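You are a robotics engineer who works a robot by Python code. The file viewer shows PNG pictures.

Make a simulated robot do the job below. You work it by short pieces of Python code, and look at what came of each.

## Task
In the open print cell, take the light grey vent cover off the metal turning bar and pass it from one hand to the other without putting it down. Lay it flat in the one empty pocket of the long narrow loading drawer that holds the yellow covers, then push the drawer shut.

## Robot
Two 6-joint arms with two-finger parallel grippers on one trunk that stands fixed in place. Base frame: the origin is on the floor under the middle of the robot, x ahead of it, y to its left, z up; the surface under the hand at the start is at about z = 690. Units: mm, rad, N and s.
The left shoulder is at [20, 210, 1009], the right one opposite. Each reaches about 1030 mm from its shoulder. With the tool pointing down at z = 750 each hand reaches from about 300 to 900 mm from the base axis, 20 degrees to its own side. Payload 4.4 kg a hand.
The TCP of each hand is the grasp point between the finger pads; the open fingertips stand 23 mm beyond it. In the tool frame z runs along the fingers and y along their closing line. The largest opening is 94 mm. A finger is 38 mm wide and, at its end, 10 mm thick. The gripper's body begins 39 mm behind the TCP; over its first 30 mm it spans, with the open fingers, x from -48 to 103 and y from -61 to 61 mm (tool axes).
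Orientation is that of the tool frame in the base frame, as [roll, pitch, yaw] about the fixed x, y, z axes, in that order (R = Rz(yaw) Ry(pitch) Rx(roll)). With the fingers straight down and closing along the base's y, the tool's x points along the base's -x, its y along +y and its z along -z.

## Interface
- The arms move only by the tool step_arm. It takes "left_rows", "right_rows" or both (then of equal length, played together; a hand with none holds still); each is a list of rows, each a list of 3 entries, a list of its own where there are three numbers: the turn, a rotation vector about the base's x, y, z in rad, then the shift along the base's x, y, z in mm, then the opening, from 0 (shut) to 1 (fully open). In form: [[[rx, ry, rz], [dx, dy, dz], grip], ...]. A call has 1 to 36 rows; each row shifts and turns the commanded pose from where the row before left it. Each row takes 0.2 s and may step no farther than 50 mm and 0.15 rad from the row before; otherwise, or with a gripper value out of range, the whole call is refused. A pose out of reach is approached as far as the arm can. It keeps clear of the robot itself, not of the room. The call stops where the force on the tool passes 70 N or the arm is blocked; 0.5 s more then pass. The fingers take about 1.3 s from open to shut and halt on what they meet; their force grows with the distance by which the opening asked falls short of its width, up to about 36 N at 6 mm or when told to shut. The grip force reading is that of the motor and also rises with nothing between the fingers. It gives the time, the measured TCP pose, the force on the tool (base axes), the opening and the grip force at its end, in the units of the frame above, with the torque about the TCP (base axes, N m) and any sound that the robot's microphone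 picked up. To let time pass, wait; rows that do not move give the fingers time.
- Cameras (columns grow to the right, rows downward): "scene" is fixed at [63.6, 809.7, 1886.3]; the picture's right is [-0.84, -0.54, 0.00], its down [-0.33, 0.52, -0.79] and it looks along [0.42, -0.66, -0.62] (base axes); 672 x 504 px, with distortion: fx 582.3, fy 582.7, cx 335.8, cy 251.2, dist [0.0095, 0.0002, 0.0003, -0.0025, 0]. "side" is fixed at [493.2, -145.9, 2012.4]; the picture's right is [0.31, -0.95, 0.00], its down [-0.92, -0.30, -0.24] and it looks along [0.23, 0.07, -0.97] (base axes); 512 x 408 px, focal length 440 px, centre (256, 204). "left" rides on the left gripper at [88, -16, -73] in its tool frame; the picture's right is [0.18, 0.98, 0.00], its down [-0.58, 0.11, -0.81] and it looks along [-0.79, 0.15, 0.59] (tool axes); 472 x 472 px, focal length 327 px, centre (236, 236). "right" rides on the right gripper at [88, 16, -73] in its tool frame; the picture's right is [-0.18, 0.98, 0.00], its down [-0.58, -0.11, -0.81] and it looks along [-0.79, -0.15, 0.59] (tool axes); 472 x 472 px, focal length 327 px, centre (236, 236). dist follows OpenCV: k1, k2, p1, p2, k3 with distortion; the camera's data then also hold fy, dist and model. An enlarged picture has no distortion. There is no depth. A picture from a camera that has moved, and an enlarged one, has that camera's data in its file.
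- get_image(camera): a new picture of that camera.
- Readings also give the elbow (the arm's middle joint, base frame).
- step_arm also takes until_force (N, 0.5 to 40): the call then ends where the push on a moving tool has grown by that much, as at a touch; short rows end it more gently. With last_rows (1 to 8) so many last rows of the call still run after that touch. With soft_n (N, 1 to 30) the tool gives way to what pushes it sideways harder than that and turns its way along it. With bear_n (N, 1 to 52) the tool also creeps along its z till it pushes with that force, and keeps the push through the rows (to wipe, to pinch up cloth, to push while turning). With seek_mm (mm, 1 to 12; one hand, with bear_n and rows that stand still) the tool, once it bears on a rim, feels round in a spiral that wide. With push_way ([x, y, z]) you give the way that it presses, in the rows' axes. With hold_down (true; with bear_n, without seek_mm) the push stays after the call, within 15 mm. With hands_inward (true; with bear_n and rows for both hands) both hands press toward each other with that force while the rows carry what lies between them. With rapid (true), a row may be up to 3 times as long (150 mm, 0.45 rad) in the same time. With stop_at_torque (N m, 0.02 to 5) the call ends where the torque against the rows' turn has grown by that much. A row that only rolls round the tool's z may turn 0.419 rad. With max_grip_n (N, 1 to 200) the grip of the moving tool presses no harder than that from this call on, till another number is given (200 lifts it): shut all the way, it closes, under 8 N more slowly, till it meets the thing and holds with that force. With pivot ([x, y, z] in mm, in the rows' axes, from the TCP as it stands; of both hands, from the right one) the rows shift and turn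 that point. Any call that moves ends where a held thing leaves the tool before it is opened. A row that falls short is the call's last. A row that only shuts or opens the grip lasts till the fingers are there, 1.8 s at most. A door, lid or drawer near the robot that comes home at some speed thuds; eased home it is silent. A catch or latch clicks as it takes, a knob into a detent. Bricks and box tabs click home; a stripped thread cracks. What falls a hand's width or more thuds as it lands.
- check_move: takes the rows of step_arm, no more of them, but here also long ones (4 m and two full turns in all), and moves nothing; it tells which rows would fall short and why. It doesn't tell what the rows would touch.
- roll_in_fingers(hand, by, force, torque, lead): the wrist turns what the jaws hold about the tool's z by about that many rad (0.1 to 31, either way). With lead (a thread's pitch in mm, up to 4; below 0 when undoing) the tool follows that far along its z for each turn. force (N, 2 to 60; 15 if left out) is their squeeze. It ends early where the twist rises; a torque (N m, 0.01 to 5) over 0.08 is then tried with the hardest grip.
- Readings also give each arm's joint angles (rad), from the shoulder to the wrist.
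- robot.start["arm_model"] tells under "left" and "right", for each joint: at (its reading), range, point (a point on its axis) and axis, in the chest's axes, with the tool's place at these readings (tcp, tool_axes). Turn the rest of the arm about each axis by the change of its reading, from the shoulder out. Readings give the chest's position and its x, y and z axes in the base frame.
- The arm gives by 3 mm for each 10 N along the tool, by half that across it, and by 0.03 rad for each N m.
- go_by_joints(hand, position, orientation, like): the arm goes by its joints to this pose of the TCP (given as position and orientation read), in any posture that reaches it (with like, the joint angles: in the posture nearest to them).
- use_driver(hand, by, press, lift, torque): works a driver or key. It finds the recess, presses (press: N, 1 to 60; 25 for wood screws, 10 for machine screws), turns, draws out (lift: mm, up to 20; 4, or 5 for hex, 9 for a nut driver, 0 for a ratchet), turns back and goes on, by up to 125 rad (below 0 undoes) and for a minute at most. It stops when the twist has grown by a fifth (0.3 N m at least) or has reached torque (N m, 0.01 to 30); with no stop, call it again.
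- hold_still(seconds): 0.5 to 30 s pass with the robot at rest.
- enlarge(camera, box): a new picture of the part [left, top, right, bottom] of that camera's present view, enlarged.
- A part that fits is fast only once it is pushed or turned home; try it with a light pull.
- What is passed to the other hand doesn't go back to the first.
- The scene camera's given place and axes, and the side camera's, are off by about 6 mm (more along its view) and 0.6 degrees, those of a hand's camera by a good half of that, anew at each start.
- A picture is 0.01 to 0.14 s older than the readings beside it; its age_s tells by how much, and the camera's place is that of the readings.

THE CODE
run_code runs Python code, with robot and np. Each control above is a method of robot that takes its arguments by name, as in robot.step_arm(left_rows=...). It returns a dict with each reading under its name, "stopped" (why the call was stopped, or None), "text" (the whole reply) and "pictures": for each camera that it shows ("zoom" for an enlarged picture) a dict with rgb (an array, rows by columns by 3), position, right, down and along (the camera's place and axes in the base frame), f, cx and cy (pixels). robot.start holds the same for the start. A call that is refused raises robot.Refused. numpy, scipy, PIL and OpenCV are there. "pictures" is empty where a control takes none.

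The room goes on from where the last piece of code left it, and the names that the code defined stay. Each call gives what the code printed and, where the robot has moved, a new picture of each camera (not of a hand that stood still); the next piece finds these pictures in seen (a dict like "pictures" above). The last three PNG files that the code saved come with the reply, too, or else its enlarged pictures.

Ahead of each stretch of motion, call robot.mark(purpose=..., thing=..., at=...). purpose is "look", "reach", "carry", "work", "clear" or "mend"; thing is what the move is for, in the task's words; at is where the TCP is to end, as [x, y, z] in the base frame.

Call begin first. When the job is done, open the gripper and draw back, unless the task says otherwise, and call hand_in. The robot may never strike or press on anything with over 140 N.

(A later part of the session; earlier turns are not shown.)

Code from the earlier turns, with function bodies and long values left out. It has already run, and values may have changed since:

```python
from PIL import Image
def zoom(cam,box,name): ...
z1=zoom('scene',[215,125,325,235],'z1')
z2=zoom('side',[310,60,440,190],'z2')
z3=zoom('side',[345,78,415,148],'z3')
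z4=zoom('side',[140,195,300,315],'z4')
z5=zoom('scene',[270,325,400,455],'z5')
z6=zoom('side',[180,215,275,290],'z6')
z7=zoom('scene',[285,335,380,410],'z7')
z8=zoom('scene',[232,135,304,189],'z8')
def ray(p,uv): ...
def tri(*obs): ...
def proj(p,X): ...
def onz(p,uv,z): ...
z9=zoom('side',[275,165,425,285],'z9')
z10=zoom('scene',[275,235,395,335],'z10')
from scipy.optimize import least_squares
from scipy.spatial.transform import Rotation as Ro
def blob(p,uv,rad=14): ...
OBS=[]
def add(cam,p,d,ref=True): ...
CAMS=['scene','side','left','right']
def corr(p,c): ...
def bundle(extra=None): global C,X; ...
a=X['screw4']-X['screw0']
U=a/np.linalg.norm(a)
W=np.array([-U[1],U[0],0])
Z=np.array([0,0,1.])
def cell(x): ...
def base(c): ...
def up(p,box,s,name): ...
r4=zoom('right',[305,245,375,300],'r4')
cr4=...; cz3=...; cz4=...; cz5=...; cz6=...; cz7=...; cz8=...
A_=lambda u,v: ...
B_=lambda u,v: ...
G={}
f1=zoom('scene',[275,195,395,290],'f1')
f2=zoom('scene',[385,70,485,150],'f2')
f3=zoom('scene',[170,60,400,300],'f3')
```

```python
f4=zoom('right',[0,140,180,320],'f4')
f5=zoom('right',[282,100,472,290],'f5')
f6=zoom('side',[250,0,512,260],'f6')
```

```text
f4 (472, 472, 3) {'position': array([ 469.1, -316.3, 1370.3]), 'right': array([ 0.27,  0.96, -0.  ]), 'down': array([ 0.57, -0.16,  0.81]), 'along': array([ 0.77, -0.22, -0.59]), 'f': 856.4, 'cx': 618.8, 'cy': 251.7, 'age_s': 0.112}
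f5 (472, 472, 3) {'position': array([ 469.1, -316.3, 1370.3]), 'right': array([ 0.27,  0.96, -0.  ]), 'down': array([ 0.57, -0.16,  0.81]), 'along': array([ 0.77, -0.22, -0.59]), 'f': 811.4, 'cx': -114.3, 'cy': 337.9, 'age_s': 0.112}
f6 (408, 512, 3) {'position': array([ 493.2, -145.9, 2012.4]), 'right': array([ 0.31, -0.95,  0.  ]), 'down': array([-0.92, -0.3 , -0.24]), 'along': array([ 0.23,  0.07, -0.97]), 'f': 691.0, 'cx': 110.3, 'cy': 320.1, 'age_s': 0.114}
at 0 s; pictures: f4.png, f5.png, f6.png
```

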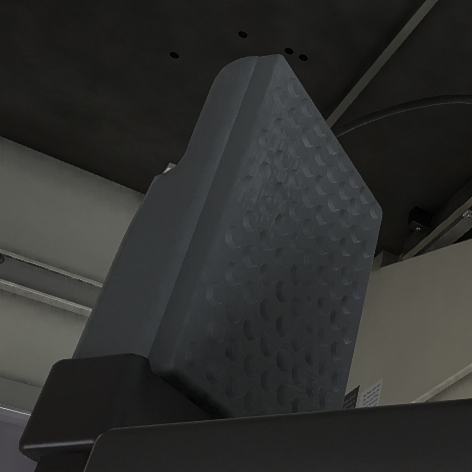

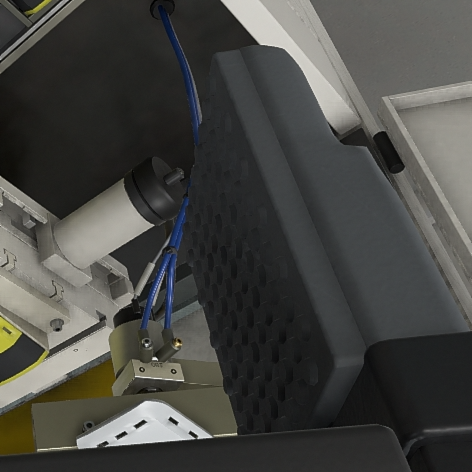

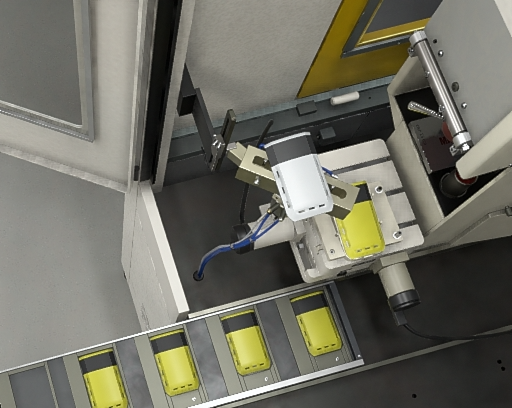

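```python
def Rof(o):return Ro.from_euler('xyz',o).as_matrix()
st=robot.start
def totool(p,hand,r):
    R=Rof(r[hand+'_orientation']);t=np.array(r[hand+'_position']);q=dict(p)
    q['position']=R.T@(p['position']-t)
    for k in('right','down','along'):q[k]=R.T@p[k]
    return q
def onplane(p,uv,n,d):
    o,v=ray(p,uv);n=np.array(n,float);return o+v*(d-o@n)/(v@n)
t4=totool(f4,'right',st);t5=totool(f5,'right',st)
for uv in[(282,55),(382,212),(163,372),(342,408)]:print(onplane(t4,uv,[0,1,0],-47))
for uv in[(213,54),(186,240),(337,365),(238,430)]:print(onplane(t5,uv,[0,1,0],47))
cf3,cf6=corr(f3,C['scene']),corr(f6,C['side']);cz9,cz10=corr(z9,C['side']),corr(z10,C['scene']);cz1,cz2=corr(z1,C['scene']),corr(z2,C['side'])
sc=corr(st['pictures']['scene'],C['scene']);sdc=corr(st['pictures']['side'],C['side'])
for k,o in dict(rodL=((cf3,(222,79)),(cf6,(416,37))),rodR=((cf3,(348,78)),(cf6,(463,148))),lipL=((cz10,(146,291)),(cz9,(107,110))),lipR=((cz10,(492,285)),(cz9,(177,334))),
  table=((cz1,(213,345)),(cf6,(290,170))),knob=((cf3,(310,368)),(cf6,(232,240))),
  hL=((cz5,(232,466)),(cz4,(44,208))),hR=((cz5,(430,463)),(cz4,(72,331))),wallL=((cz5,(187,355)),(cz4,(95,160))),wallR=((cz5,(458,350)),(cz4,(140,341))),frontback=((cz5,(170,357)),(cz4,(85,149)))).items():
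    x,e=tri(*o);print(k,cell(x),e)
CH=np.array(st['chest position'])
AM=st['arm_model']
def fk(hand,q,pts=False):
    m=AM[hand];R=np.eye(3);t=np.zeros(3);Ps=[]
    for i in range(7):
        p=np.array(m['point'][i]);a=np.array(m['axis'][i]);Ps.append(R@p+t+CH)
        if np.linalg.norm(a)<.5:continue
        Ri=Ro.from_rotvec(a/np.linalg.norm(a)*(q[i]-m['at'][i])).as_matrix()
        t=t+R@(p-Ri@p);R=R@Ri
    T=np.array(m['tool_axes']).T
    out=(R@np.array(m['tcp'])+t+CH,R@T)
    return out+(np.array(Ps),) if pts else out
IDX=[0,1,3,4,5,6]
def ik(hand,p,R,q0):
    rg=np.array(AM[hand]['range'])[IDX]
    def full(v):q=np.zeros(7);q[IDX]=v;return q
    def res(v):
        a,b=fk(hand,full(v));return np.r_[a-p,300*Ro.from_matrix(b@R.T).as_rotvec()]
    s=least_squares(res,np.clip(np.array(q0)[IDX],rg[:,0]+1e-4,rg[:,1]-1e-4),bounds=(rg[:,0],rg[:,1]))
    return full(s.x),np.linalg.norm(s.fun)
def frame(z,x):
    z=np.array(z,float);z/=np.linalg.norm(z);x=np.array(x,float);x=x-z*(x@z);x/=np.linalg.norm(x);return np.stack([x,np.cross(z,x),z],1)
def allik(hand,p,R,n=30):
    rg=np.array(AM[hand]['range']);out=[];rs=np.random.RandomState(0)
    for i in range(n):
        q,e=ik(hand,p,R,rs.uniform(rg[:,0],rg[:,1]))
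        if e<1 and not any(np.abs(q-o).max()<.05 for o in out):out.append(q)
    return out
for xs in(1,-1):
    print('x up' if xs>0 else 'x down')
    for q in allik('right',base([763,635,1133]),frame(W,xs*Z)):
        pts=fk('right',q,True)[2];print(q,'elbow',cell(pts[3]),'wrist',cell(pts[5]))
print('now',cell(np.array(st['right_position'])),cell(np.array(st['left_position'])),cell(np.array([20,-210,1009.])),cell(np.array([20,210,1009.])))
```

```text
[ 16.06 -47.    22.12]
[-19.82 -47.    21.67]
[ 17.28 -47.   -29.71]
[-20.18 -47.   -15.99]
[15.74 47.   22.18]
[-19.87  47.    20.9 ]
[ 15.8   47.   -28.61]
[-21.97  47.   -14.61]
rodL [ 931.65  778.06 1222.13] [1.55 1.55]
rodR [ 927.86  610.89 1223.81] [0.55 0.55]
lipL [622.76 604.23 758.73] [0.76 0.76]
lipR [622.56 405.1  758.87] [0.12 0.12]
table [823.64 756.46 946.47] [6.18 6.18]
knob [700.43 668.62 910.36] [0. 0.]
hL [146.68 562.89 717.26] [0.2 0.2]
hR [146.95 447.03 716.53] [0.78 0.78]
wallL [205.69 589.36 743.77] [1.16 1.16]
wallR [207.91 424.   740.59] [2.84 2.84]
frontback [200.06 599.65 749.99] [0.53 0.53]
x up
[0.13 1.03 0.   0.55 1.28 0.7  1.49] elbow [ 517.66  183.07 1183.99] wrist [ 763.  458. 1133.]
[ 0.13  0.97  0.    1.03 -1.35 -0.7  -2.31] elbow [ 518.01  167.76 1205.9 ] wrist [ 763.  458. 1133.]
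x down
[ 0.13  1.03  0.    0.55  1.28  0.7  -1.65] elbow [ 517.66  183.07 1183.99] wrist [ 763.  458. 1133.]
[ 0.13  0.97  0.    1.03 -1.35 -0.7   0.83] elbow [ 518.01  167.76 1205.9 ] wrist [ 763.  458. 1133.]
now [ 589.84  276.08 1296.8 ] [ 124.27  516.15 1306.3 ] [ 186.26  -99.02 1009.  ] [-164.22  132.4  1009.  ]
at 0 s; pictures: none, as the robot has not moved
```

```python
from scipy.spatial.transform import Slerp
last=dict(robot.start)
def pose(h):return np.array(last[h+'_position'],float),Rof(last[h+'_orientation'])
def rot(ax,deg):return Ro.from_rotvec(np.array(ax,float)*np.radians(deg)).as_matrix()
def bez(pts,t):
    pts=[np.array(p,float) for p in pts]
    while len(pts)>1:pts=[(1-t)*a+t*b for a,b in zip(pts,pts[1:])]
    return pts[0]
def ease(n,a=.25):
    t=(np.arange(n)+.5)/n;v=np.sin(np.clip(np.minimum(t,1-t)/a,0,1)*np.pi/2);return np.cumsum(v)/v.sum()
def path(h,p1,R1,n,ctrl=(),rend=1.,start=None):
    p0,R0=start or pose(h);rv=Ro.from_matrix(R1@R0.T).as_rotvec()
    m=int(round(n*rend));sr=np.r_[ease(m),np.ones(n-m)]
    return [(p0,R0)]+[(bez([p0,*ctrl,p1],s),Ro.from_rotvec(rv*r).as_matrix()@R0) for s,r in zip(ease(n),sr)]
def rows(ps,g0,g1=None):
    g1=g0 if g1 is None else g1;n=len(ps)-1
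    return [[Ro.from_matrix(b[1]@a[1].T).as_rotvec().tolist(),(b[0]-a[0]).tolist(),float(g0 if i<n//3 else g1)] for i,(a,b) in enumerate(zip(ps,ps[1:]))]
def show(h,ps,every=3,q=None):
    q=np.array(last[h+'_joint angles']) if q is None else q
    for i,(p,R) in enumerate(ps):
        q,e=ik(h,p,R,q)
        if i%every==0 or i==len(ps)-1 or e>1:
            pts=fk(h,q,True)[2];print(i,'tcp',cell(p).round(),'wr',cell(pts[5]).round(),'el',cell(pts[3]).round(),q,round(e,1))
    return q
def step(**kw):
    global last
    r=robot.step_arm(**kw);last={**last,**r};print(r['text']);return r
# grasp frame: pitched 1.5 deg down, +U side raised 5 deg
Rg=rot(W,-5)@rot(U,-1.5)@frame(W,Z)
print('tool axes in cell',[cell(Rg[:,i]) for i in range(3)])
pre=base([761.5,568,1143])
ps=path('right',pre,Rg,26,ctrl=[base([680,340,1260]),base([761.5,450,1150])])
q=show('right',ps)
rr=rows(ps,1,0.88);print(max(np.linalg.norm(r[0]) for r in rr),max(np.linalg.norm(r[1]) for r in rr))
print(robot.check_move(right_rows=rr)['text'])
print('handover right',allik('right',base([340,490,930]),rot(U,-7)@frame(W,Z)))
for z in(950,735):print('left',allik('left',base([320,545,z]),frame(-Z,W)))
print('left push',allik('left',base([120,505,730]),frame(-Z,W)),allik('left',base([540,505,730]),frame(-Z,W)))
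```

```text
tool axes in cell [array([-0.09,  0.03,  1.  ]), array([1.  , 0.  , 0.09]), array([ 0.  ,  1.  , -0.03])]
0 tcp [ 590.  276. 1297.] wr [ 590.  276. 1474.] el [ 374.  -36. 1434.] [-0.19  0.26  0.    1.38 -0.34  1.57  0.3 ] 0.0
3 tcp [ 603.  286. 1291.] wr [ 618.  279. 1467.] el [ 386.  -21. 1426.] [-0.15  0.3   0.    1.3  -0.25  1.6   0.33] 0.0
6 tcp [ 635.  313. 1272.] wr [ 683.  284. 1440.] el [ 419.   15. 1400.] [-0.05  0.41  0.    1.11 -0.03  1.64  0.45] 0.0
9 tcp [ 670.  348. 1246.] wr [ 746.  288. 1394.] el [ 457.   46. 1363.] [0.06 0.53 0.   0.93 0.23 1.65 0.62] 0.0
12 tcp [ 700.  388. 1218.] wr [ 790.  293. 1338.] el [ 490.   67. 1326.] [0.14 0.63 0.   0.82 0.48 1.58 0.81] 0.0
15 tcp [ 726.  431. 1191.] wr [ 813.  303. 1277.] el [ 513.   80. 1294.] [0.2  0.71 0.   0.77 0.71 1.43 0.99] 0.0
18 tcp [ 746.  477. 1167.] wr [ 814.  322. 1220.] el [ 526.   90. 1272.] [0.22 0.77 0.   0.79 0.93 1.21 1.12] 0.0
21 tcp [ 758.  524. 1150.] wr [ 794.  352. 1174.] el [ 529.  104. 1257.] [0.22 0.81 0.   0.83 1.15 0.96 1.2 ] 0.0
24 tcp [ 761.  560. 1144.] wr [ 768.  383. 1151.] el [ 526.  118. 1248.] [0.19 0.84 0.   0.85 1.35 0.77 1.23] 0.0
26 tcp [ 761.  568. 1143.] wr [ 761.  391. 1148.] el [ 525.  122. 1247.] [0.19 0.85 0.   0.85 1.39 0.73 1.23] 0.0
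0.12216484610387772 19.218841658608326
every row is in reach
handover right [array([-0.03,  0.85,  0.  ,  2.16,  2.63,  1.15, -0.24]), array([-0.33,  0.84,  0.  ,  2.3 , -0.19, -1.26,  2.84])]
left [array([-0.43,  0.79,  0.  ,  1.7 , -0.43,  0.85, -1.82]), array([-0.23,  0.8 ,  0.  ,  1.53,  2.72, -0.94,  1.08])]
left [array([-0.3 ,  1.09,  0.  ,  1.76, -0.74,  0.51, -1.57]), array([-0.12,  1.11,  0.  ,  1.51,  2.55, -0.65,  1.21])]
left push [array([ 0.05,  0.87,  0.  ,  2.34, -1.8 ,  0.36, -0.79]), array([ 0.09,  0.9 ,  0.  ,  1.99,  2.11, -0.41,  1.48])] [array([-0.52,  1.48,  0.  ,  0.93, -0.37,  0.95, -1.79]), array([-0.35,  1.5 ,  0.  ,  0.75,  2.76, -1.05,  1.15])]
at 0 s; pictures: scene, side
```

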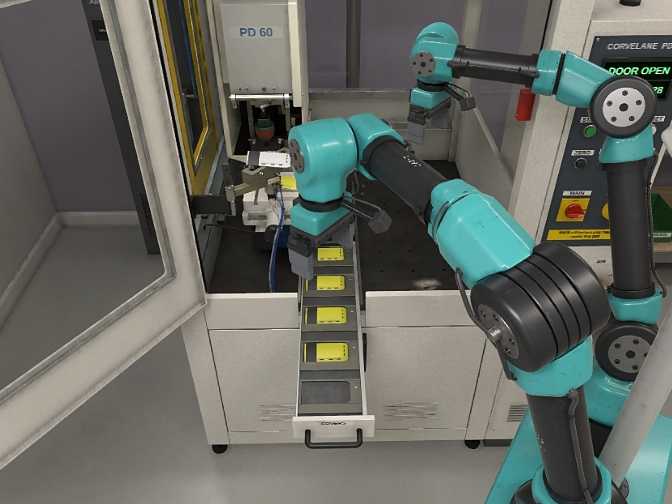

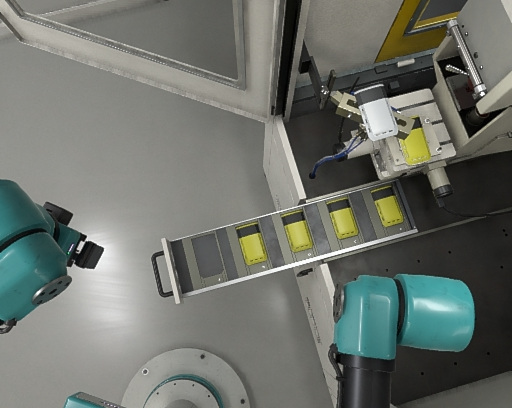

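```python
robot.mark(purpose='reach',thing='light grey vent cover',at=base([761.5,637,1133.5]).tolist())
r=step(right_rows=rr);S1=r
print(cell(pose('right')[0]),np.degrees(Ro.from_matrix(pose('right')[1]@Rg.T).as_rotvec()))
```

```text
time_s: 5.5
left_position: [499.2, 180.7, 1306.3]
left_orientation: [-3.141, -0.001, 3.049]
left_wrist_force: [0.0, -0.4, -0.1]
left_torque: [0.0, -0.03, -0.01]
left_finger_gap: 93.7
left_grasp_force: 0.1
left_joint angles: [-0.508, 0.204, 0.0, 1.569, -0.304, 1.545, 0.452]
left_elbow: [135.4, 301.1, 1456.2]
right_position: [895.1, -322.1, 1143.6]
right_orientation: [1.849, -1.474, 1.879]
right_wrist_force: [0.2, 0.2, 0.3]
right_torque: [-0.02, -0.03, 0.0]
right_finger_gap: 83.1
right_grasp_force: 0.1
right_joint angles: [0.187, 0.846, 0.0, 0.855, 1.395, 0.726, 1.227]
right_elbow: [391.7, -372.3, 1248.0]
right joints allow a turn about the tool's z of: [1.745, -4.189]
chest position: [-0.1, 0.3, 1008.8]
chest axes: [[1.0, 0.0, 0.0], [0.0, 1.0, 0.0], [0.0, 0.0, 1.0]]
[ 762.    569.48 1143.6 ] [-0.29 -0.16  0.23]
at 6 s; pictures: scene, right, side
```

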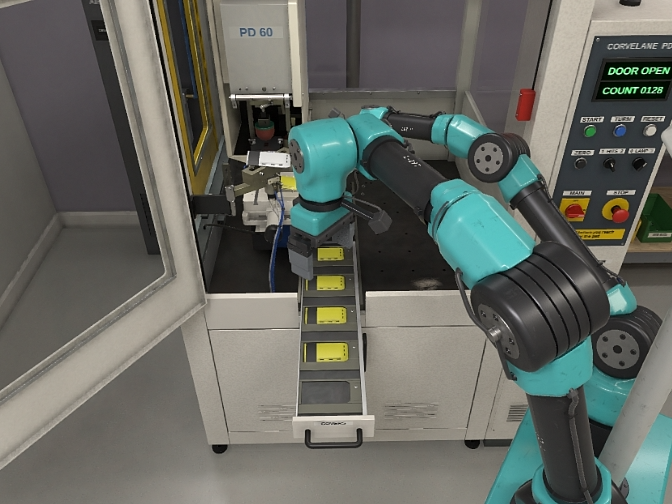

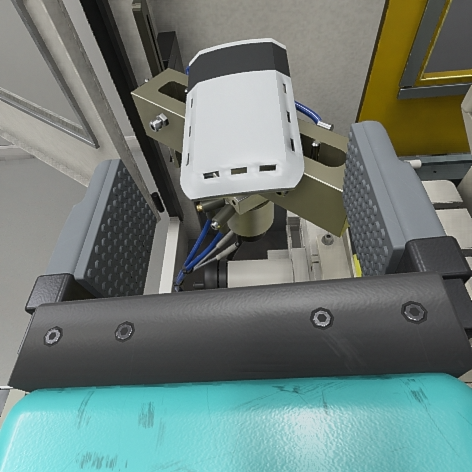

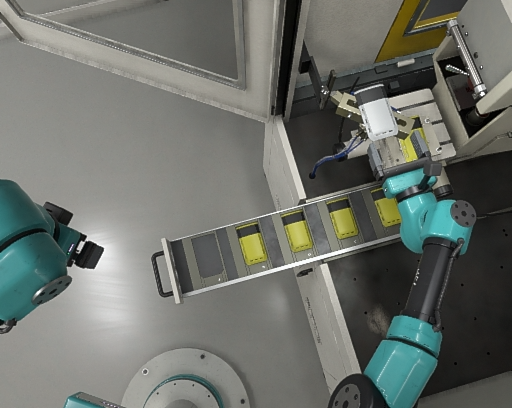

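```python
r7=zoom('right',[120,20,360,260],'r7')
r8=zoom('right',[170,85,315,230],'r8')
z11=zoom('side',[355,100,440,185],'z11')
c=corr(r7,C['right'])
for k in['g_e1','g_e2','g_e3','g_s1','g_s2','g_s3','bar1','bar2','brass','steel']:print(k,proj(c,X[k]))
for k in G:print(k,proj(c,G[k]))
```

```text
r7 (472, 472, 3) {'position': array([ 839.1, -367.3, 1234.7]), 'right': array([ 0.55, -0.83, -0.09]), 'down': array([-0.72, -0.41, -0.57]), 'along': array([ 0.43,  0.38, -0.82]), 'f': 642.3, 'cx': 228.1, 'cy': 424.8, 'age_s': 0.09}
r8 (472, 472, 3) {'position': array([ 839.1, -367.3, 1234.7]), 'right': array([ 0.55, -0.83, -0.09]), 'down': array([-0.72, -0.41, -0.57]), 'along': array([ 0.43,  0.38, -0.82]), 'f': 1063.2, 'cx': 214.8, 'cy': 491.5, 'age_s': 0.09}
z11 (408, 512, 3) {'position': array([ 493.2, -145.9, 2012.4]), 'right': array([ 0.31, -0.95,  0.  ]), 'down': array([-0.92, -0.3 , -0.24]), 'along': array([ 0.23,  0.07, -0.97]), 'f': 2113.7, 'cx': -423.2, 'cy': 499.2, 'age_s': 0.093}
g_e1 [190.17 300.  ]
g_e2 [245.42 291.16]
g_e3 [301.7  285.15]
g_s1 [149.04 158.5 ]
g_s2 [146.93 214.04]
g_s3 [143.52 268.86]
bar1 [102.44  90.85]
bar2 [ 29.99 138.58]
brass [163.79 368.11]
steel [195.23 401.7 ]
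darkcorner [143.66  80.51]
darkband [142.41  86.9 ]
band_edge [140.16 142.36]
band_crease [160.96 118.31]
ventcorner [150.19 347.98]
ventcorner2 [355.99 324.68]
band_crease2 [315.7  93.3]
dark_crease2 [305.81  29.96]
pin [140.68 133.87]
chamf [129.72 315.79]
at 6 s; pictures: r7.png, r8.png, z11.png
```

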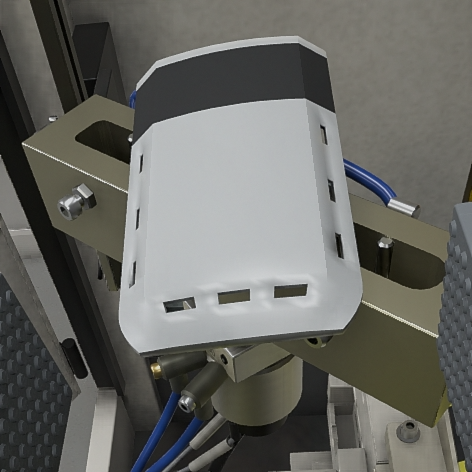

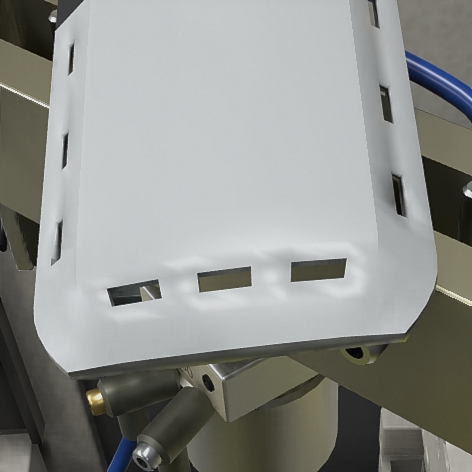

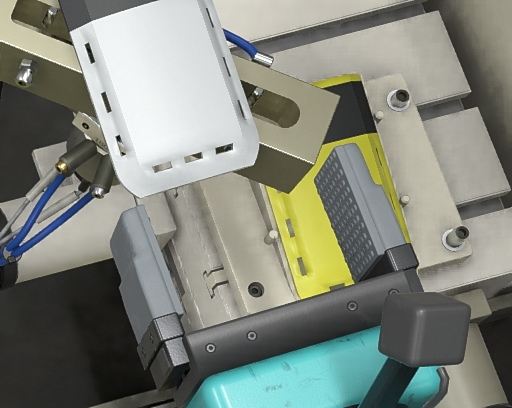

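```python
add('right',r8,dict(g_e1=(134,292),g_e2=(224,279.5),g_e3=(318,270),brass=(94,402),steel=(143,459),vc1=(68,372),vc2=(407,333)),False)
add('right',r7,dict(bar1=(94,95),bar2=(22,143),bc1=(154,122),bc2=(307,98),be1=(131,146),be2=(335,112),dc2=(298,35),de2=(326,51),pinB=(386,240),g_t1=(324,134),g_t2=(332,190),g_t3=(339,245),nip=(65,209)),False)
b_=lambda u,v:(80+u/3-.5,20+v/3-.5);a_=lambda u,v:(100+u/2-.5,120+v/2-.5)
add('side',z3,dict(vc1=b_(415,1044),vc2=b_(826,924),bc1=b_(236,402),bc2=b_(609,292),be1=b_(157,441),be2=b_(666,293),dc2=b_(524,48),de2=b_(582,50),de1=b_(75,203),pinB=b_(843,658),nip=(75,224)),False)
add('scene',z8,dict(vc1=a_(884,344),bc1=a_(300,254),bc2=a_(324,69),be1=a_(296,332),dc2=a_(96,53),de1=a_(60,317),nip=(289,369)),False)
add('right',r4,dict(vc1=(241,162),vc2=(53,266)),False)
TOBS=[] # cam,pic,(p,R),idx,uv
def tp(r,h):return np.array(r[h+'_position'],float),Rof(r[h+'_orientation'])
def addt(cam,p,T,uvs):
    for i,uv in enumerate(uvs):
        if uv is not None:TOBS.append((cam,p,T,i,np.array(uv)+.5))
addt('right',S1['pictures']['right'] if 'right' in S1['pictures'] else seen['right'],tp(S1,'right'),[(53.5,336.5),(124,331),(321.5,317.5),(413.5,312)])
addt('left',st['pictures']['left'],tp(st,'left'),[(65,310),(161,316),(362,330.5),(435,336)])
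addt('side',z11,tp(S1,'right'),[(212,348),(252,336),(352,306),(393,294)])
addt('scene',f1,tp(st,'left'),[(417,121),(381,149),(291,217),(252,247)])
addt('scene',f2,tp(st,'right'),[(426,202),(402,218),(340,259),(314,276)])
FOBS=[('side',z11,tp(S1,'right'),[17.5,-42,22.3],(142,206)),('side',z11,tp(S1,'right'),[17.5,42,22.3],(334,149)),('side',z11,tp(S1,'right'),[-17.5,42,22.3],(315,180)),
('right',f4,tp(st,'right'),[17.5,-47.5,22.3],(282,55)),('right',f4,tp(st,'right'),[-17.5,-47.5,22.3],(382,212)),('right',f5,tp(st,'right'),[17.5,47.5,22.3],(213,54)),('right',f5,tp(st,'right'),[-17.5,47.5,22.3],(186,240))]
def bundle2():
    global C,X,SC
    from collections import Counter
    cnt=Counter(o[2] for o in OBS);names=[k for k in cnt if cnt[k]>1];ni={k:i for i,k in enumerate(names)}
    obs=[o for o in OBS if o[2] in ni]
    X0=np.array([tri(*[(corr(o[1],C[o[0]]),o[3]) for o in obs if o[2]==k])[0] for k in names])
    def res(v):
        c=v[:24].reshape(4,6);sx,sz,y1,y2=v[24:28];Xs=v[28:].reshape(-1,3);r=[];cache={}
        def one(cam,p,x,uv,mm):
            if id(p) not in cache:cache[id(p)]=corr(p,c[CAMS.index(cam)])
            q=cache[id(p)];dist=(x-q['position'])@q['along']
            r.extend((proj(q,x)-uv)/np.hypot(0.7,mm*q['f']/dist))
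        for cam,p,k,uv in obs:one(cam,p,Xs[ni[k]],uv,.25)
        for cam,p,T,i,uv in TOBS:one(cam,p,T[0]+T[1]@np.array([sx,[-y2,-y1,y1,y2][i],sz]),uv,.3)
        for cam,p,T,x,uv in FOBS:one(cam,p,T[0]+T[1]@np.array(x),np.array(uv)+.5,.8)
        for i in range(4):r.extend(c[i]/((1 if i<2 else .55)*np.array([4,4,7,.0065,.0065,.0065])))
        return np.array(r)
    sol=least_squares(res,np.r_[np.ravel([C[k] for k in CAMS]),23,-48,22,40,X0.ravel()],x_scale=np.r_[np.tile([1,1,1,.001,.001,.001],4),np.ones(4+X0.size)],loss='soft_l1',f_scale=2.5)
    C=dict(zip(CAMS,sol.x[:24].reshape(4,6)));SC=sol.x[24:28];X=dict(zip(names,sol.x[28:].reshape(-1,3)))
    r=res(sol.x);print('rms',np.sqrt((r**2).mean()),'screws',SC)
    for i,o in enumerate([(o[0],o[2]) for o in obs]+[(o[0],o[3]) for o in TOBS+FOBS]):
        if np.abs(r[2*i:2*i+2]).max()>2:print('bad',o,r[2*i:2*i+2])
    for k in C:print(k,C[k][:3],np.degrees(C[k][3:]))
    cov=np.linalg.inv(sol.jac.T@sol.jac);return dict(zip(names,np.sqrt(np.diag(cov))[28:].reshape(-1,3)))
sd=bundle2()
for k in X:
    if k[:2] not in('y2','y3','y4'):print(k,cell(X[k]),sd[k])
```

```text
rms 0.4713974761343618 screws [ 25.34 -48.71  21.5   39.15]
bad ('side', 'steel') [-0.31  2.43]
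bad ('side', 'nip') [-0.65  2.57]
scene [-4.27 -8.73  4.87] [ 0.17 -0.32  0.21]
side [-0.81 -1.19  3.71] [-0.16  0.02 -0.06]
left [-2.26  0.97 -0.78] [0.22 0.07 0.18]
right [ 0.01 -1.72 -2.61] [-0.21  0.15 -0.15]
g_e1 [ 746.29  618.27 1119.07] [0.55 0.32 0.59]
g_e2 [ 760.71  618.24 1120.76] [0.57 0.31 0.6 ]
g_e3 [ 775.17  618.32 1121.38] [0.59 0.32 0.63]
g_s1 [ 731.78  678.62 1121.6 ] [0.68 0.48 0.74]
g_s2 [ 732.32  654.82 1119.05] [0.62 0.36 0.64]
g_s3 [ 732.47  633.83 1116.85] [0.62 0.36 0.64]
bar1 [ 708.96  734.77 1114.75] [0.63 0.43 0.58]
bar2 [ 686.43  706.97 1114.77] [0.58 0.43 0.58]
bar3 [ 838.1   630.92 1114.16] [0.81 0.49 0.84]
brass [ 725.51  652.7  1051.39] [0.59 0.35 0.65]
steel [ 737.97  634.55 1053.22] [0.6  0.34 0.66]
screw0 [313.1  444.99 718.  ] [0.74 0.86 1.26]
screw1 [447.59 444.87 717.72] [0.74 0.8  1.26]
pk1 [272.82 460.72 716.19] [0.75 0.88 1.27]
pk2 [326.74 460.73 716.11] [0.75 0.86 1.26]
pk3 [334.23 470.32 715.93] [0.75 0.86 1.25]
pk4 [264.11 469.95 716.81] [0.76 0.89 1.27]
pk5 [264.73 581.63 715.93] [0.78 0.94 1.24]
pk6 [334.53 581.99 715.38] [0.77 0.91 1.22]
y1_e1 [419.51 471.85 719.99] [0.74 0.82 1.24]
y1_e2 [433.79 471.97 720.71] [0.74 0.81 1.24]
y1_e3 [448.28 472.02 720.07] [0.74 0.8  1.24]
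y1_s1 [405.12 532.41 717.47] [0.74 0.79 1.22]
y1_s2 [405.27 508.16 717.68] [0.73 0.79 1.23]
y1_s3 [405.47 486.91 717.6 ] [0.75 0.83 1.24]
screw2 [588.22 444.97 716.58] [0.85 0.9  1.46]
screw3 [730.59 445.43 716.35] [0.84 0.72 1.43]
screw4 [873.   445.36 716.32] [1.02 0.86 1.56]
front1 [185.8  597.84 758.28] [0.86 1.03 1.39]
front2 [186.14 408.41 758.58] [0.82 0.96 1.44]
vc1 [ 734.86  609.43 1111.41] [0.53 0.32 0.59]
vc2 [ 788.18  609.73 1115.15] [0.68 0.3  0.7 ]
bc1 [ 736.13  691.63 1126.65] [0.6  0.4  0.58]
bc2 [ 784.41  692.03 1129.98] [0.66 0.36 0.59]
be1 [ 727.37  692.08 1119.09] [0.6  0.39 0.58]
be2 [ 793.34  692.02 1124.77] [0.79 0.38 0.71]
dc2 [ 783.72  724.82 1133.44] [0.69 0.38 0.58]
de2 [ 793.36  725.55 1127.12] [0.82 0.4  0.67]
pinB [ 803.27  643.35 1113.91] [0.84 0.36 0.88]
nip [ 703.32  679.71 1106.11] [0.59 0.42 0.6 ]
de1 [ 726.75  724.89 1122.2 ] [0.71 0.5  0.74]
at 6 s; pictures: none, as the robot has not moved
```

```python
Rg2=rot(Z,0.6)@rot(W,-5.2)@rot(U,-1.2)@frame(W,Z)
pg=base([759.6,636,1132.0])
robot.mark(purpose='reach',thing='light grey vent cover',at=pg.tolist())
ps=path('right',pg,Rg2,14)
r=step(right_rows=rows(ps,0.88),until_force=4);S2=r
print(r['stopped'],cell(pose('right')[0]),np.degrees(Ro.from_matrix(pose('right')[1]@Rg2.T).as_rotvec()))
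z12=zoom('scene',[238,130,318,190],'z12')
z13=zoom('side',[350,85,425,160],'z13')
r9=zoom('right',[272,130,432,290],'r9')
```

```text
time_s: 9.1
left_position: [499.2, 180.8, 1306.3]
left_orientation: [-3.141, -0.001, 3.049]
left_wrist_force: [-0.3, -0.1, 0.3]
left_torque: [-0.04, -0.01, 0.0]
left_finger_gap: 93.7
left_grasp_force: 0.0
left_joint angles: [-0.508, 0.204, 0.0, 1.569, -0.304, 1.545, 0.452]
left_elbow: [135.4, 301.1, 1456.2]
right_position: [946.8, -283.3, 1131.9]
right_orientation: [1.836, -1.479, 1.891]
right_wrist_force: [-0.5, -0.2, 2.9]
right_torque: [-0.04, -0.07, -0.05]
right_finger_gap: 83.1
right_grasp_force: 0.6
right_joint angles: [0.122, 1.011, 0.0, 0.585, 1.264, 0.691, 1.41]
right_elbow: [433.4, -330.3, 1188.9]
right joints allow a turn about the tool's z of: [1.571, -4.363]
chest position: [-0.1, 0.3, 1008.8]
chest axes: [[1.0, 0.0, 0.0], [0.0, 1.0, 0.0], [0.0, 0.0, 1.0]]
None [ 758.11  634.   1131.9 ] [ 0.    0.22 -0.45]
z12 (506, 672, 3) {'position': array([  63.6,  809.7, 1886.3]), 'right': array([-0.84, -0.54,  0.  ]), 'down': array([-0.33,  0.52, -0.79]), 'along': array([ 0.42, -0.66, -0.62]), 'f': 4894.5, 'cx': 820.9, 'cy': 1018.2, 'age_s': 0.108}
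z13 (408, 512, 3) {'position': array([ 493.2, -145.9, 2012.4]), 'right': array([ 0.31, -0.95,  0.  ]), 'down': array([-0.92, -0.3 , -0.24]), 'along': array([ 0.23,  0.07, -0.97]), 'f': 2395.6, 'cx': -459.4, 'cy': 647.4, 'age_s': 0.102}
r9 (472, 472, 3) {'position': array([ 892.2, -330.5, 1222.9]), 'right': array([ 0.55, -0.83, -0.1 ]), 'down': array([-0.72, -0.4 , -0.57]), 'along': array([ 0.43,  0.38, -0.82]), 'f': 963.5, 'cx': -106.2, 'cy': 312.7, 'age_s': 0.1}
at 9 s; pictures: scene, right, side, z12.png, z13.png, r9.png
```

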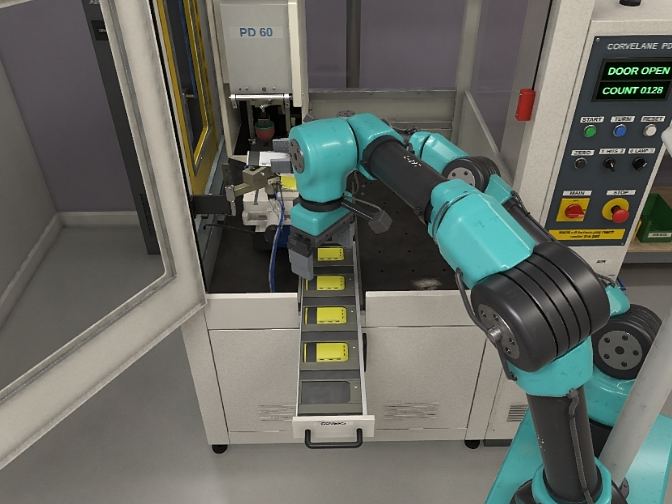

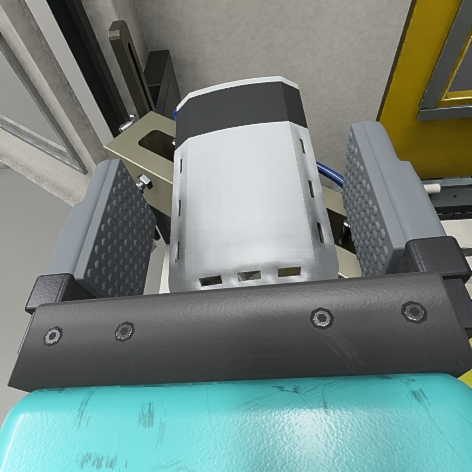

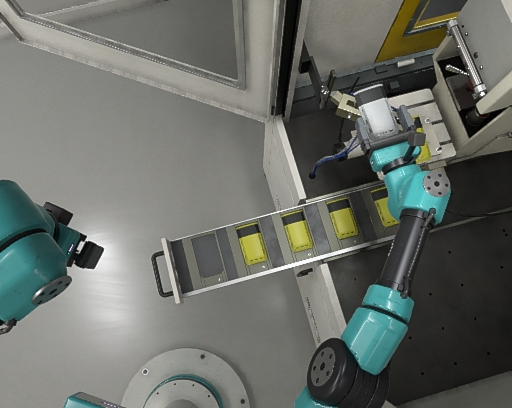

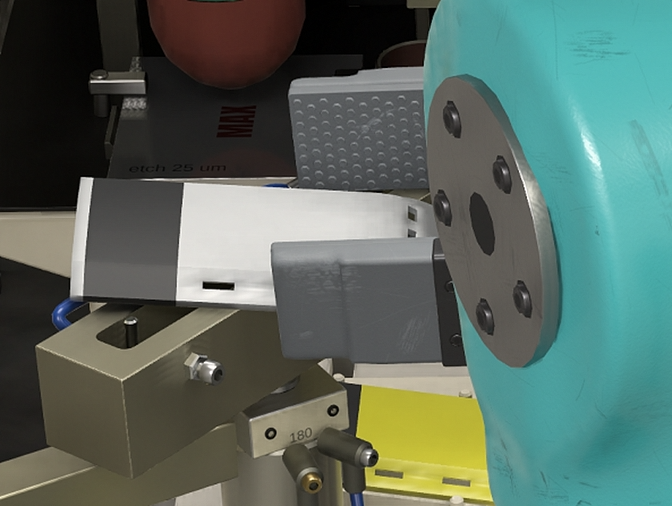

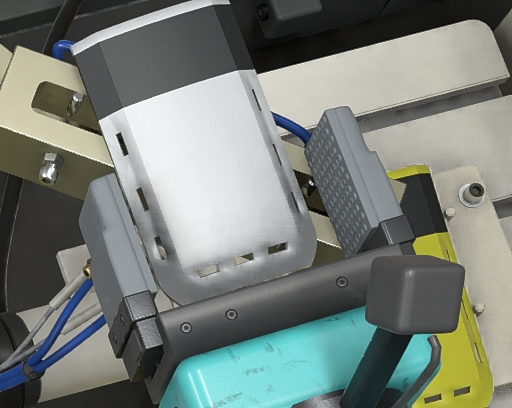

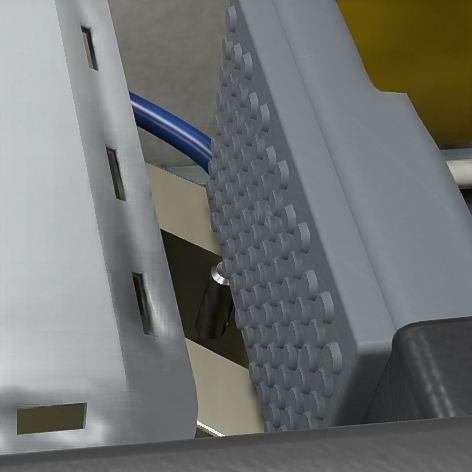

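```python
d=base([1.2,1.2,1.1])
robot.mark(purpose='reach',thing='light grey vent cover',at=(pose('right')[0]+d).tolist())
r=step(right_rows=[[[0,0,0],d.tolist(),0.82],[[0,0,0],[0,0,0],0.76],[[0,0,0],[0,0,0],0.0],[[0,0,0],[0,0,0],0.0],[[0,0,0],[0,0,0],0.0]],max_grip_n=12);S3=r
print(r['stopped'],cell(pose('right')[0]))
z12=zoom('scene',[238,130,318,190],'z12')
r9=zoom('right',[110,60,390,340],'r9')
```

```text
time_s: 11.1
left_position: [499.2, 180.7, 1306.3]
left_orientation: [-3.141, -0.001, 3.049]
left_wrist_force: [0.0, 1.0, 0.0]
left_mean force: [0.06, -0.02, -0.05]
left_torque: [0.01, 0.02, 0.01]
left_finger_gap: 93.7
left_grasp_force: 0.1
left_joint angles: [-0.508, 0.204, 0.0, 1.569, -0.304, 1.545, 0.452]
left_elbow: [135.4, 301.1, 1456.2]
right_position: [948.5, -284.2, 1131.5]
right_orientation: [1.829, -1.478, 1.905]
right_wrist_force: [-0.2, -0.5, 0.8]
right_mean force: [-0.05, -0.19, 0.13]
right_torque: [-0.03, -0.03, -0.01]
right_finger_gap: 65.8
right_grasp_force: 10.3
right_joint angles: [0.122, 1.023, 0.0, 0.557, 1.244, 0.703, 1.433]
right_elbow: [435.3, -331.4, 1188.4]
right joints allow a turn about the tool's z of: [1.571, -4.363]
chest position: [-0.1, 0.3, 1008.8]
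chest axes: [[1.0, 0.0, 0.0], [0.0, 1.0, 0.0], [0.0, 0.0, 1.0]]
None [ 759.8   634.92 1131.5 ]
z12 (506, 672, 3) {'position': array([  63.6,  809.7, 1886.3]), 'right': array([-0.84, -0.54,  0.  ]), 'down': array([-0.33,  0.52, -0.79]), 'along': array([ 0.42, -0.66, -0.62]), 'f': 4894.5, 'cx': 820.9, 'cy': 1018.2, 'age_s': 0.087}
r9 (472, 472, 3) {'position': array([ 894.3, -329.9, 1223.2]), 'right': array([ 0.55, -0.83, -0.1 ]), 'down': array([-0.71, -0.41, -0.57]), 'along': array([ 0.43,  0.38, -0.82]), 'f': 550.6, 'cx': 212.4, 'cy': 296.7, 'age_s': 0.112}
at 11 s; pictures: scene, right, side, z12.png, r9.png
```

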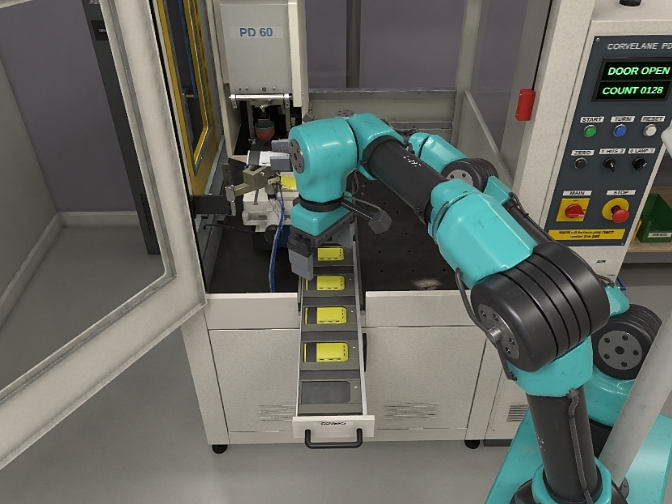

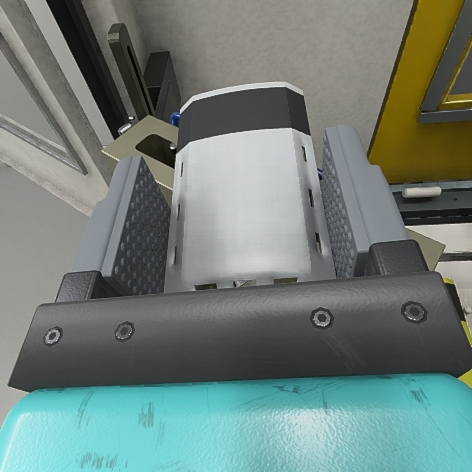

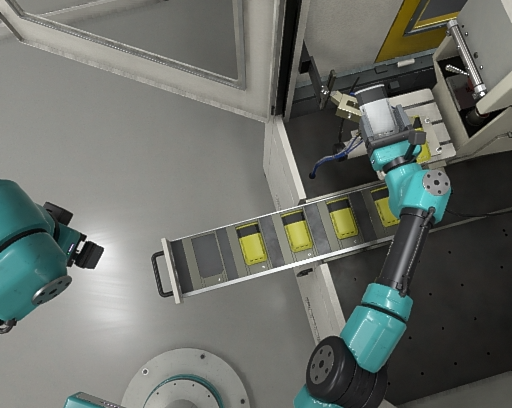

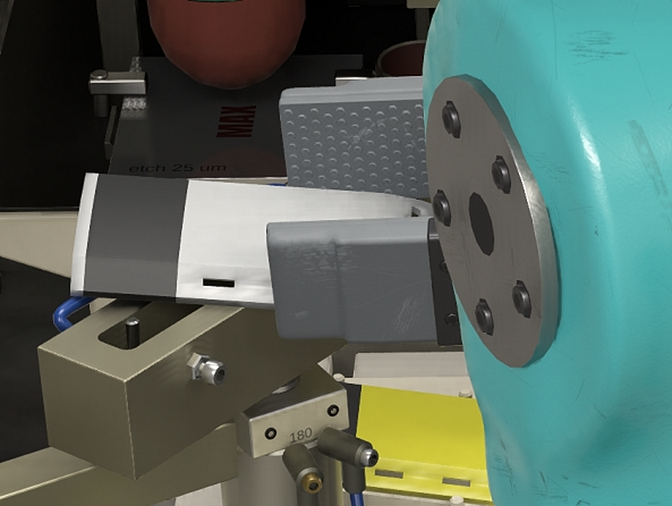

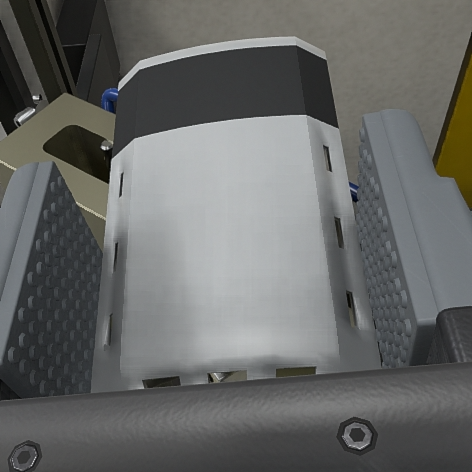

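```python
p0,R0=pose('right');p1=p0+base([0,-3,28])
robot.mark(purpose='carry',thing='light grey vent cover',at=p1.tolist())
r=step(right_rows=rows(path('right',p1,R0,7),0.0));S4=r
print(r['stopped'],cell(pose('right')[0]))
z12=zoom('scene',[238,120,318,180],'z12')
z13=zoom('side',[350,78,425,153],'z13')
r9=zoom('right',[110,60,390,340],'r9')
```

```text
time_s: 12.8
left_position: [499.1, 180.7, 1306.3]
left_orientation: [-3.141, -0.001, 3.049]
left_wrist_force: [0.3, 0.4, 0.5]
left_torque: [0.02, -0.02, 0.02]
left_finger_gap: 93.7
left_grasp_force: 0.1
left_joint angles: [-0.508, 0.204, 0.0, 1.569, -0.304, 1.545, 0.452]
left_elbow: [135.4, 301.1, 1456.2]
right_position: [946.7, -286.0, 1160.6]
right_orientation: [1.829, -1.476, 1.901]
right_wrist_force: [-0.1, 0.2, -0.2]
right_torque: [-0.02, 0.03, -0.02]
right_finger_gap: 65.8
right_grasp_force: 10.6
right_joint angles: [0.108, 1.0, 0.0, 0.534, 1.19, 0.705, 1.503]
right_elbow: [433.0, -325.3, 1199.4]
right joints allow a turn about the tool's z of: [1.396, -4.363]
chest position: [-0.1, 0.3, 1008.8]
chest axes: [[1.0, 0.0, 0.0], [0.0, 1.0, 0.0], [0.0, 0.0, 1.0]]
None [ 760.31  632.43 1160.6 ]
z12 (506, 672, 3) {'position': array([  63.6,  809.7, 1886.3]), 'right': array([-0.84, -0.54,  0.  ]), 'down': array([-0.33,  0.52, -0.79]), 'along': array([ 0.42, -0.66, -0.62]), 'f': 4899.4, 'cx': 821.0, 'cy': 1103.1, 'age_s': 0.114}
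z13 (408, 512, 3) {'position': array([ 493.2, -145.9, 2012.4]), 'right': array([ 0.31, -0.95,  0.  ]), 'down': array([-0.92, -0.3 , -0.24]), 'along': array([ 0.23,  0.07, -0.97]), 'f': 2395.6, 'cx': -459.4, 'cy': 685.4, 'age_s': 0.108}
r9 (472, 472, 3) {'position': array([ 892. , -332. , 1251.9]), 'right': array([ 0.55, -0.83, -0.09]), 'down': array([-0.71, -0.41, -0.57]), 'along': array([ 0.43,  0.38, -0.82]), 'f': 550.6, 'cx': 212.4, 'cy': 296.7, 'age_s': 0.105}
at 13 s; pictures: scene, right, side, z12.png, z13.png, r9.png
```

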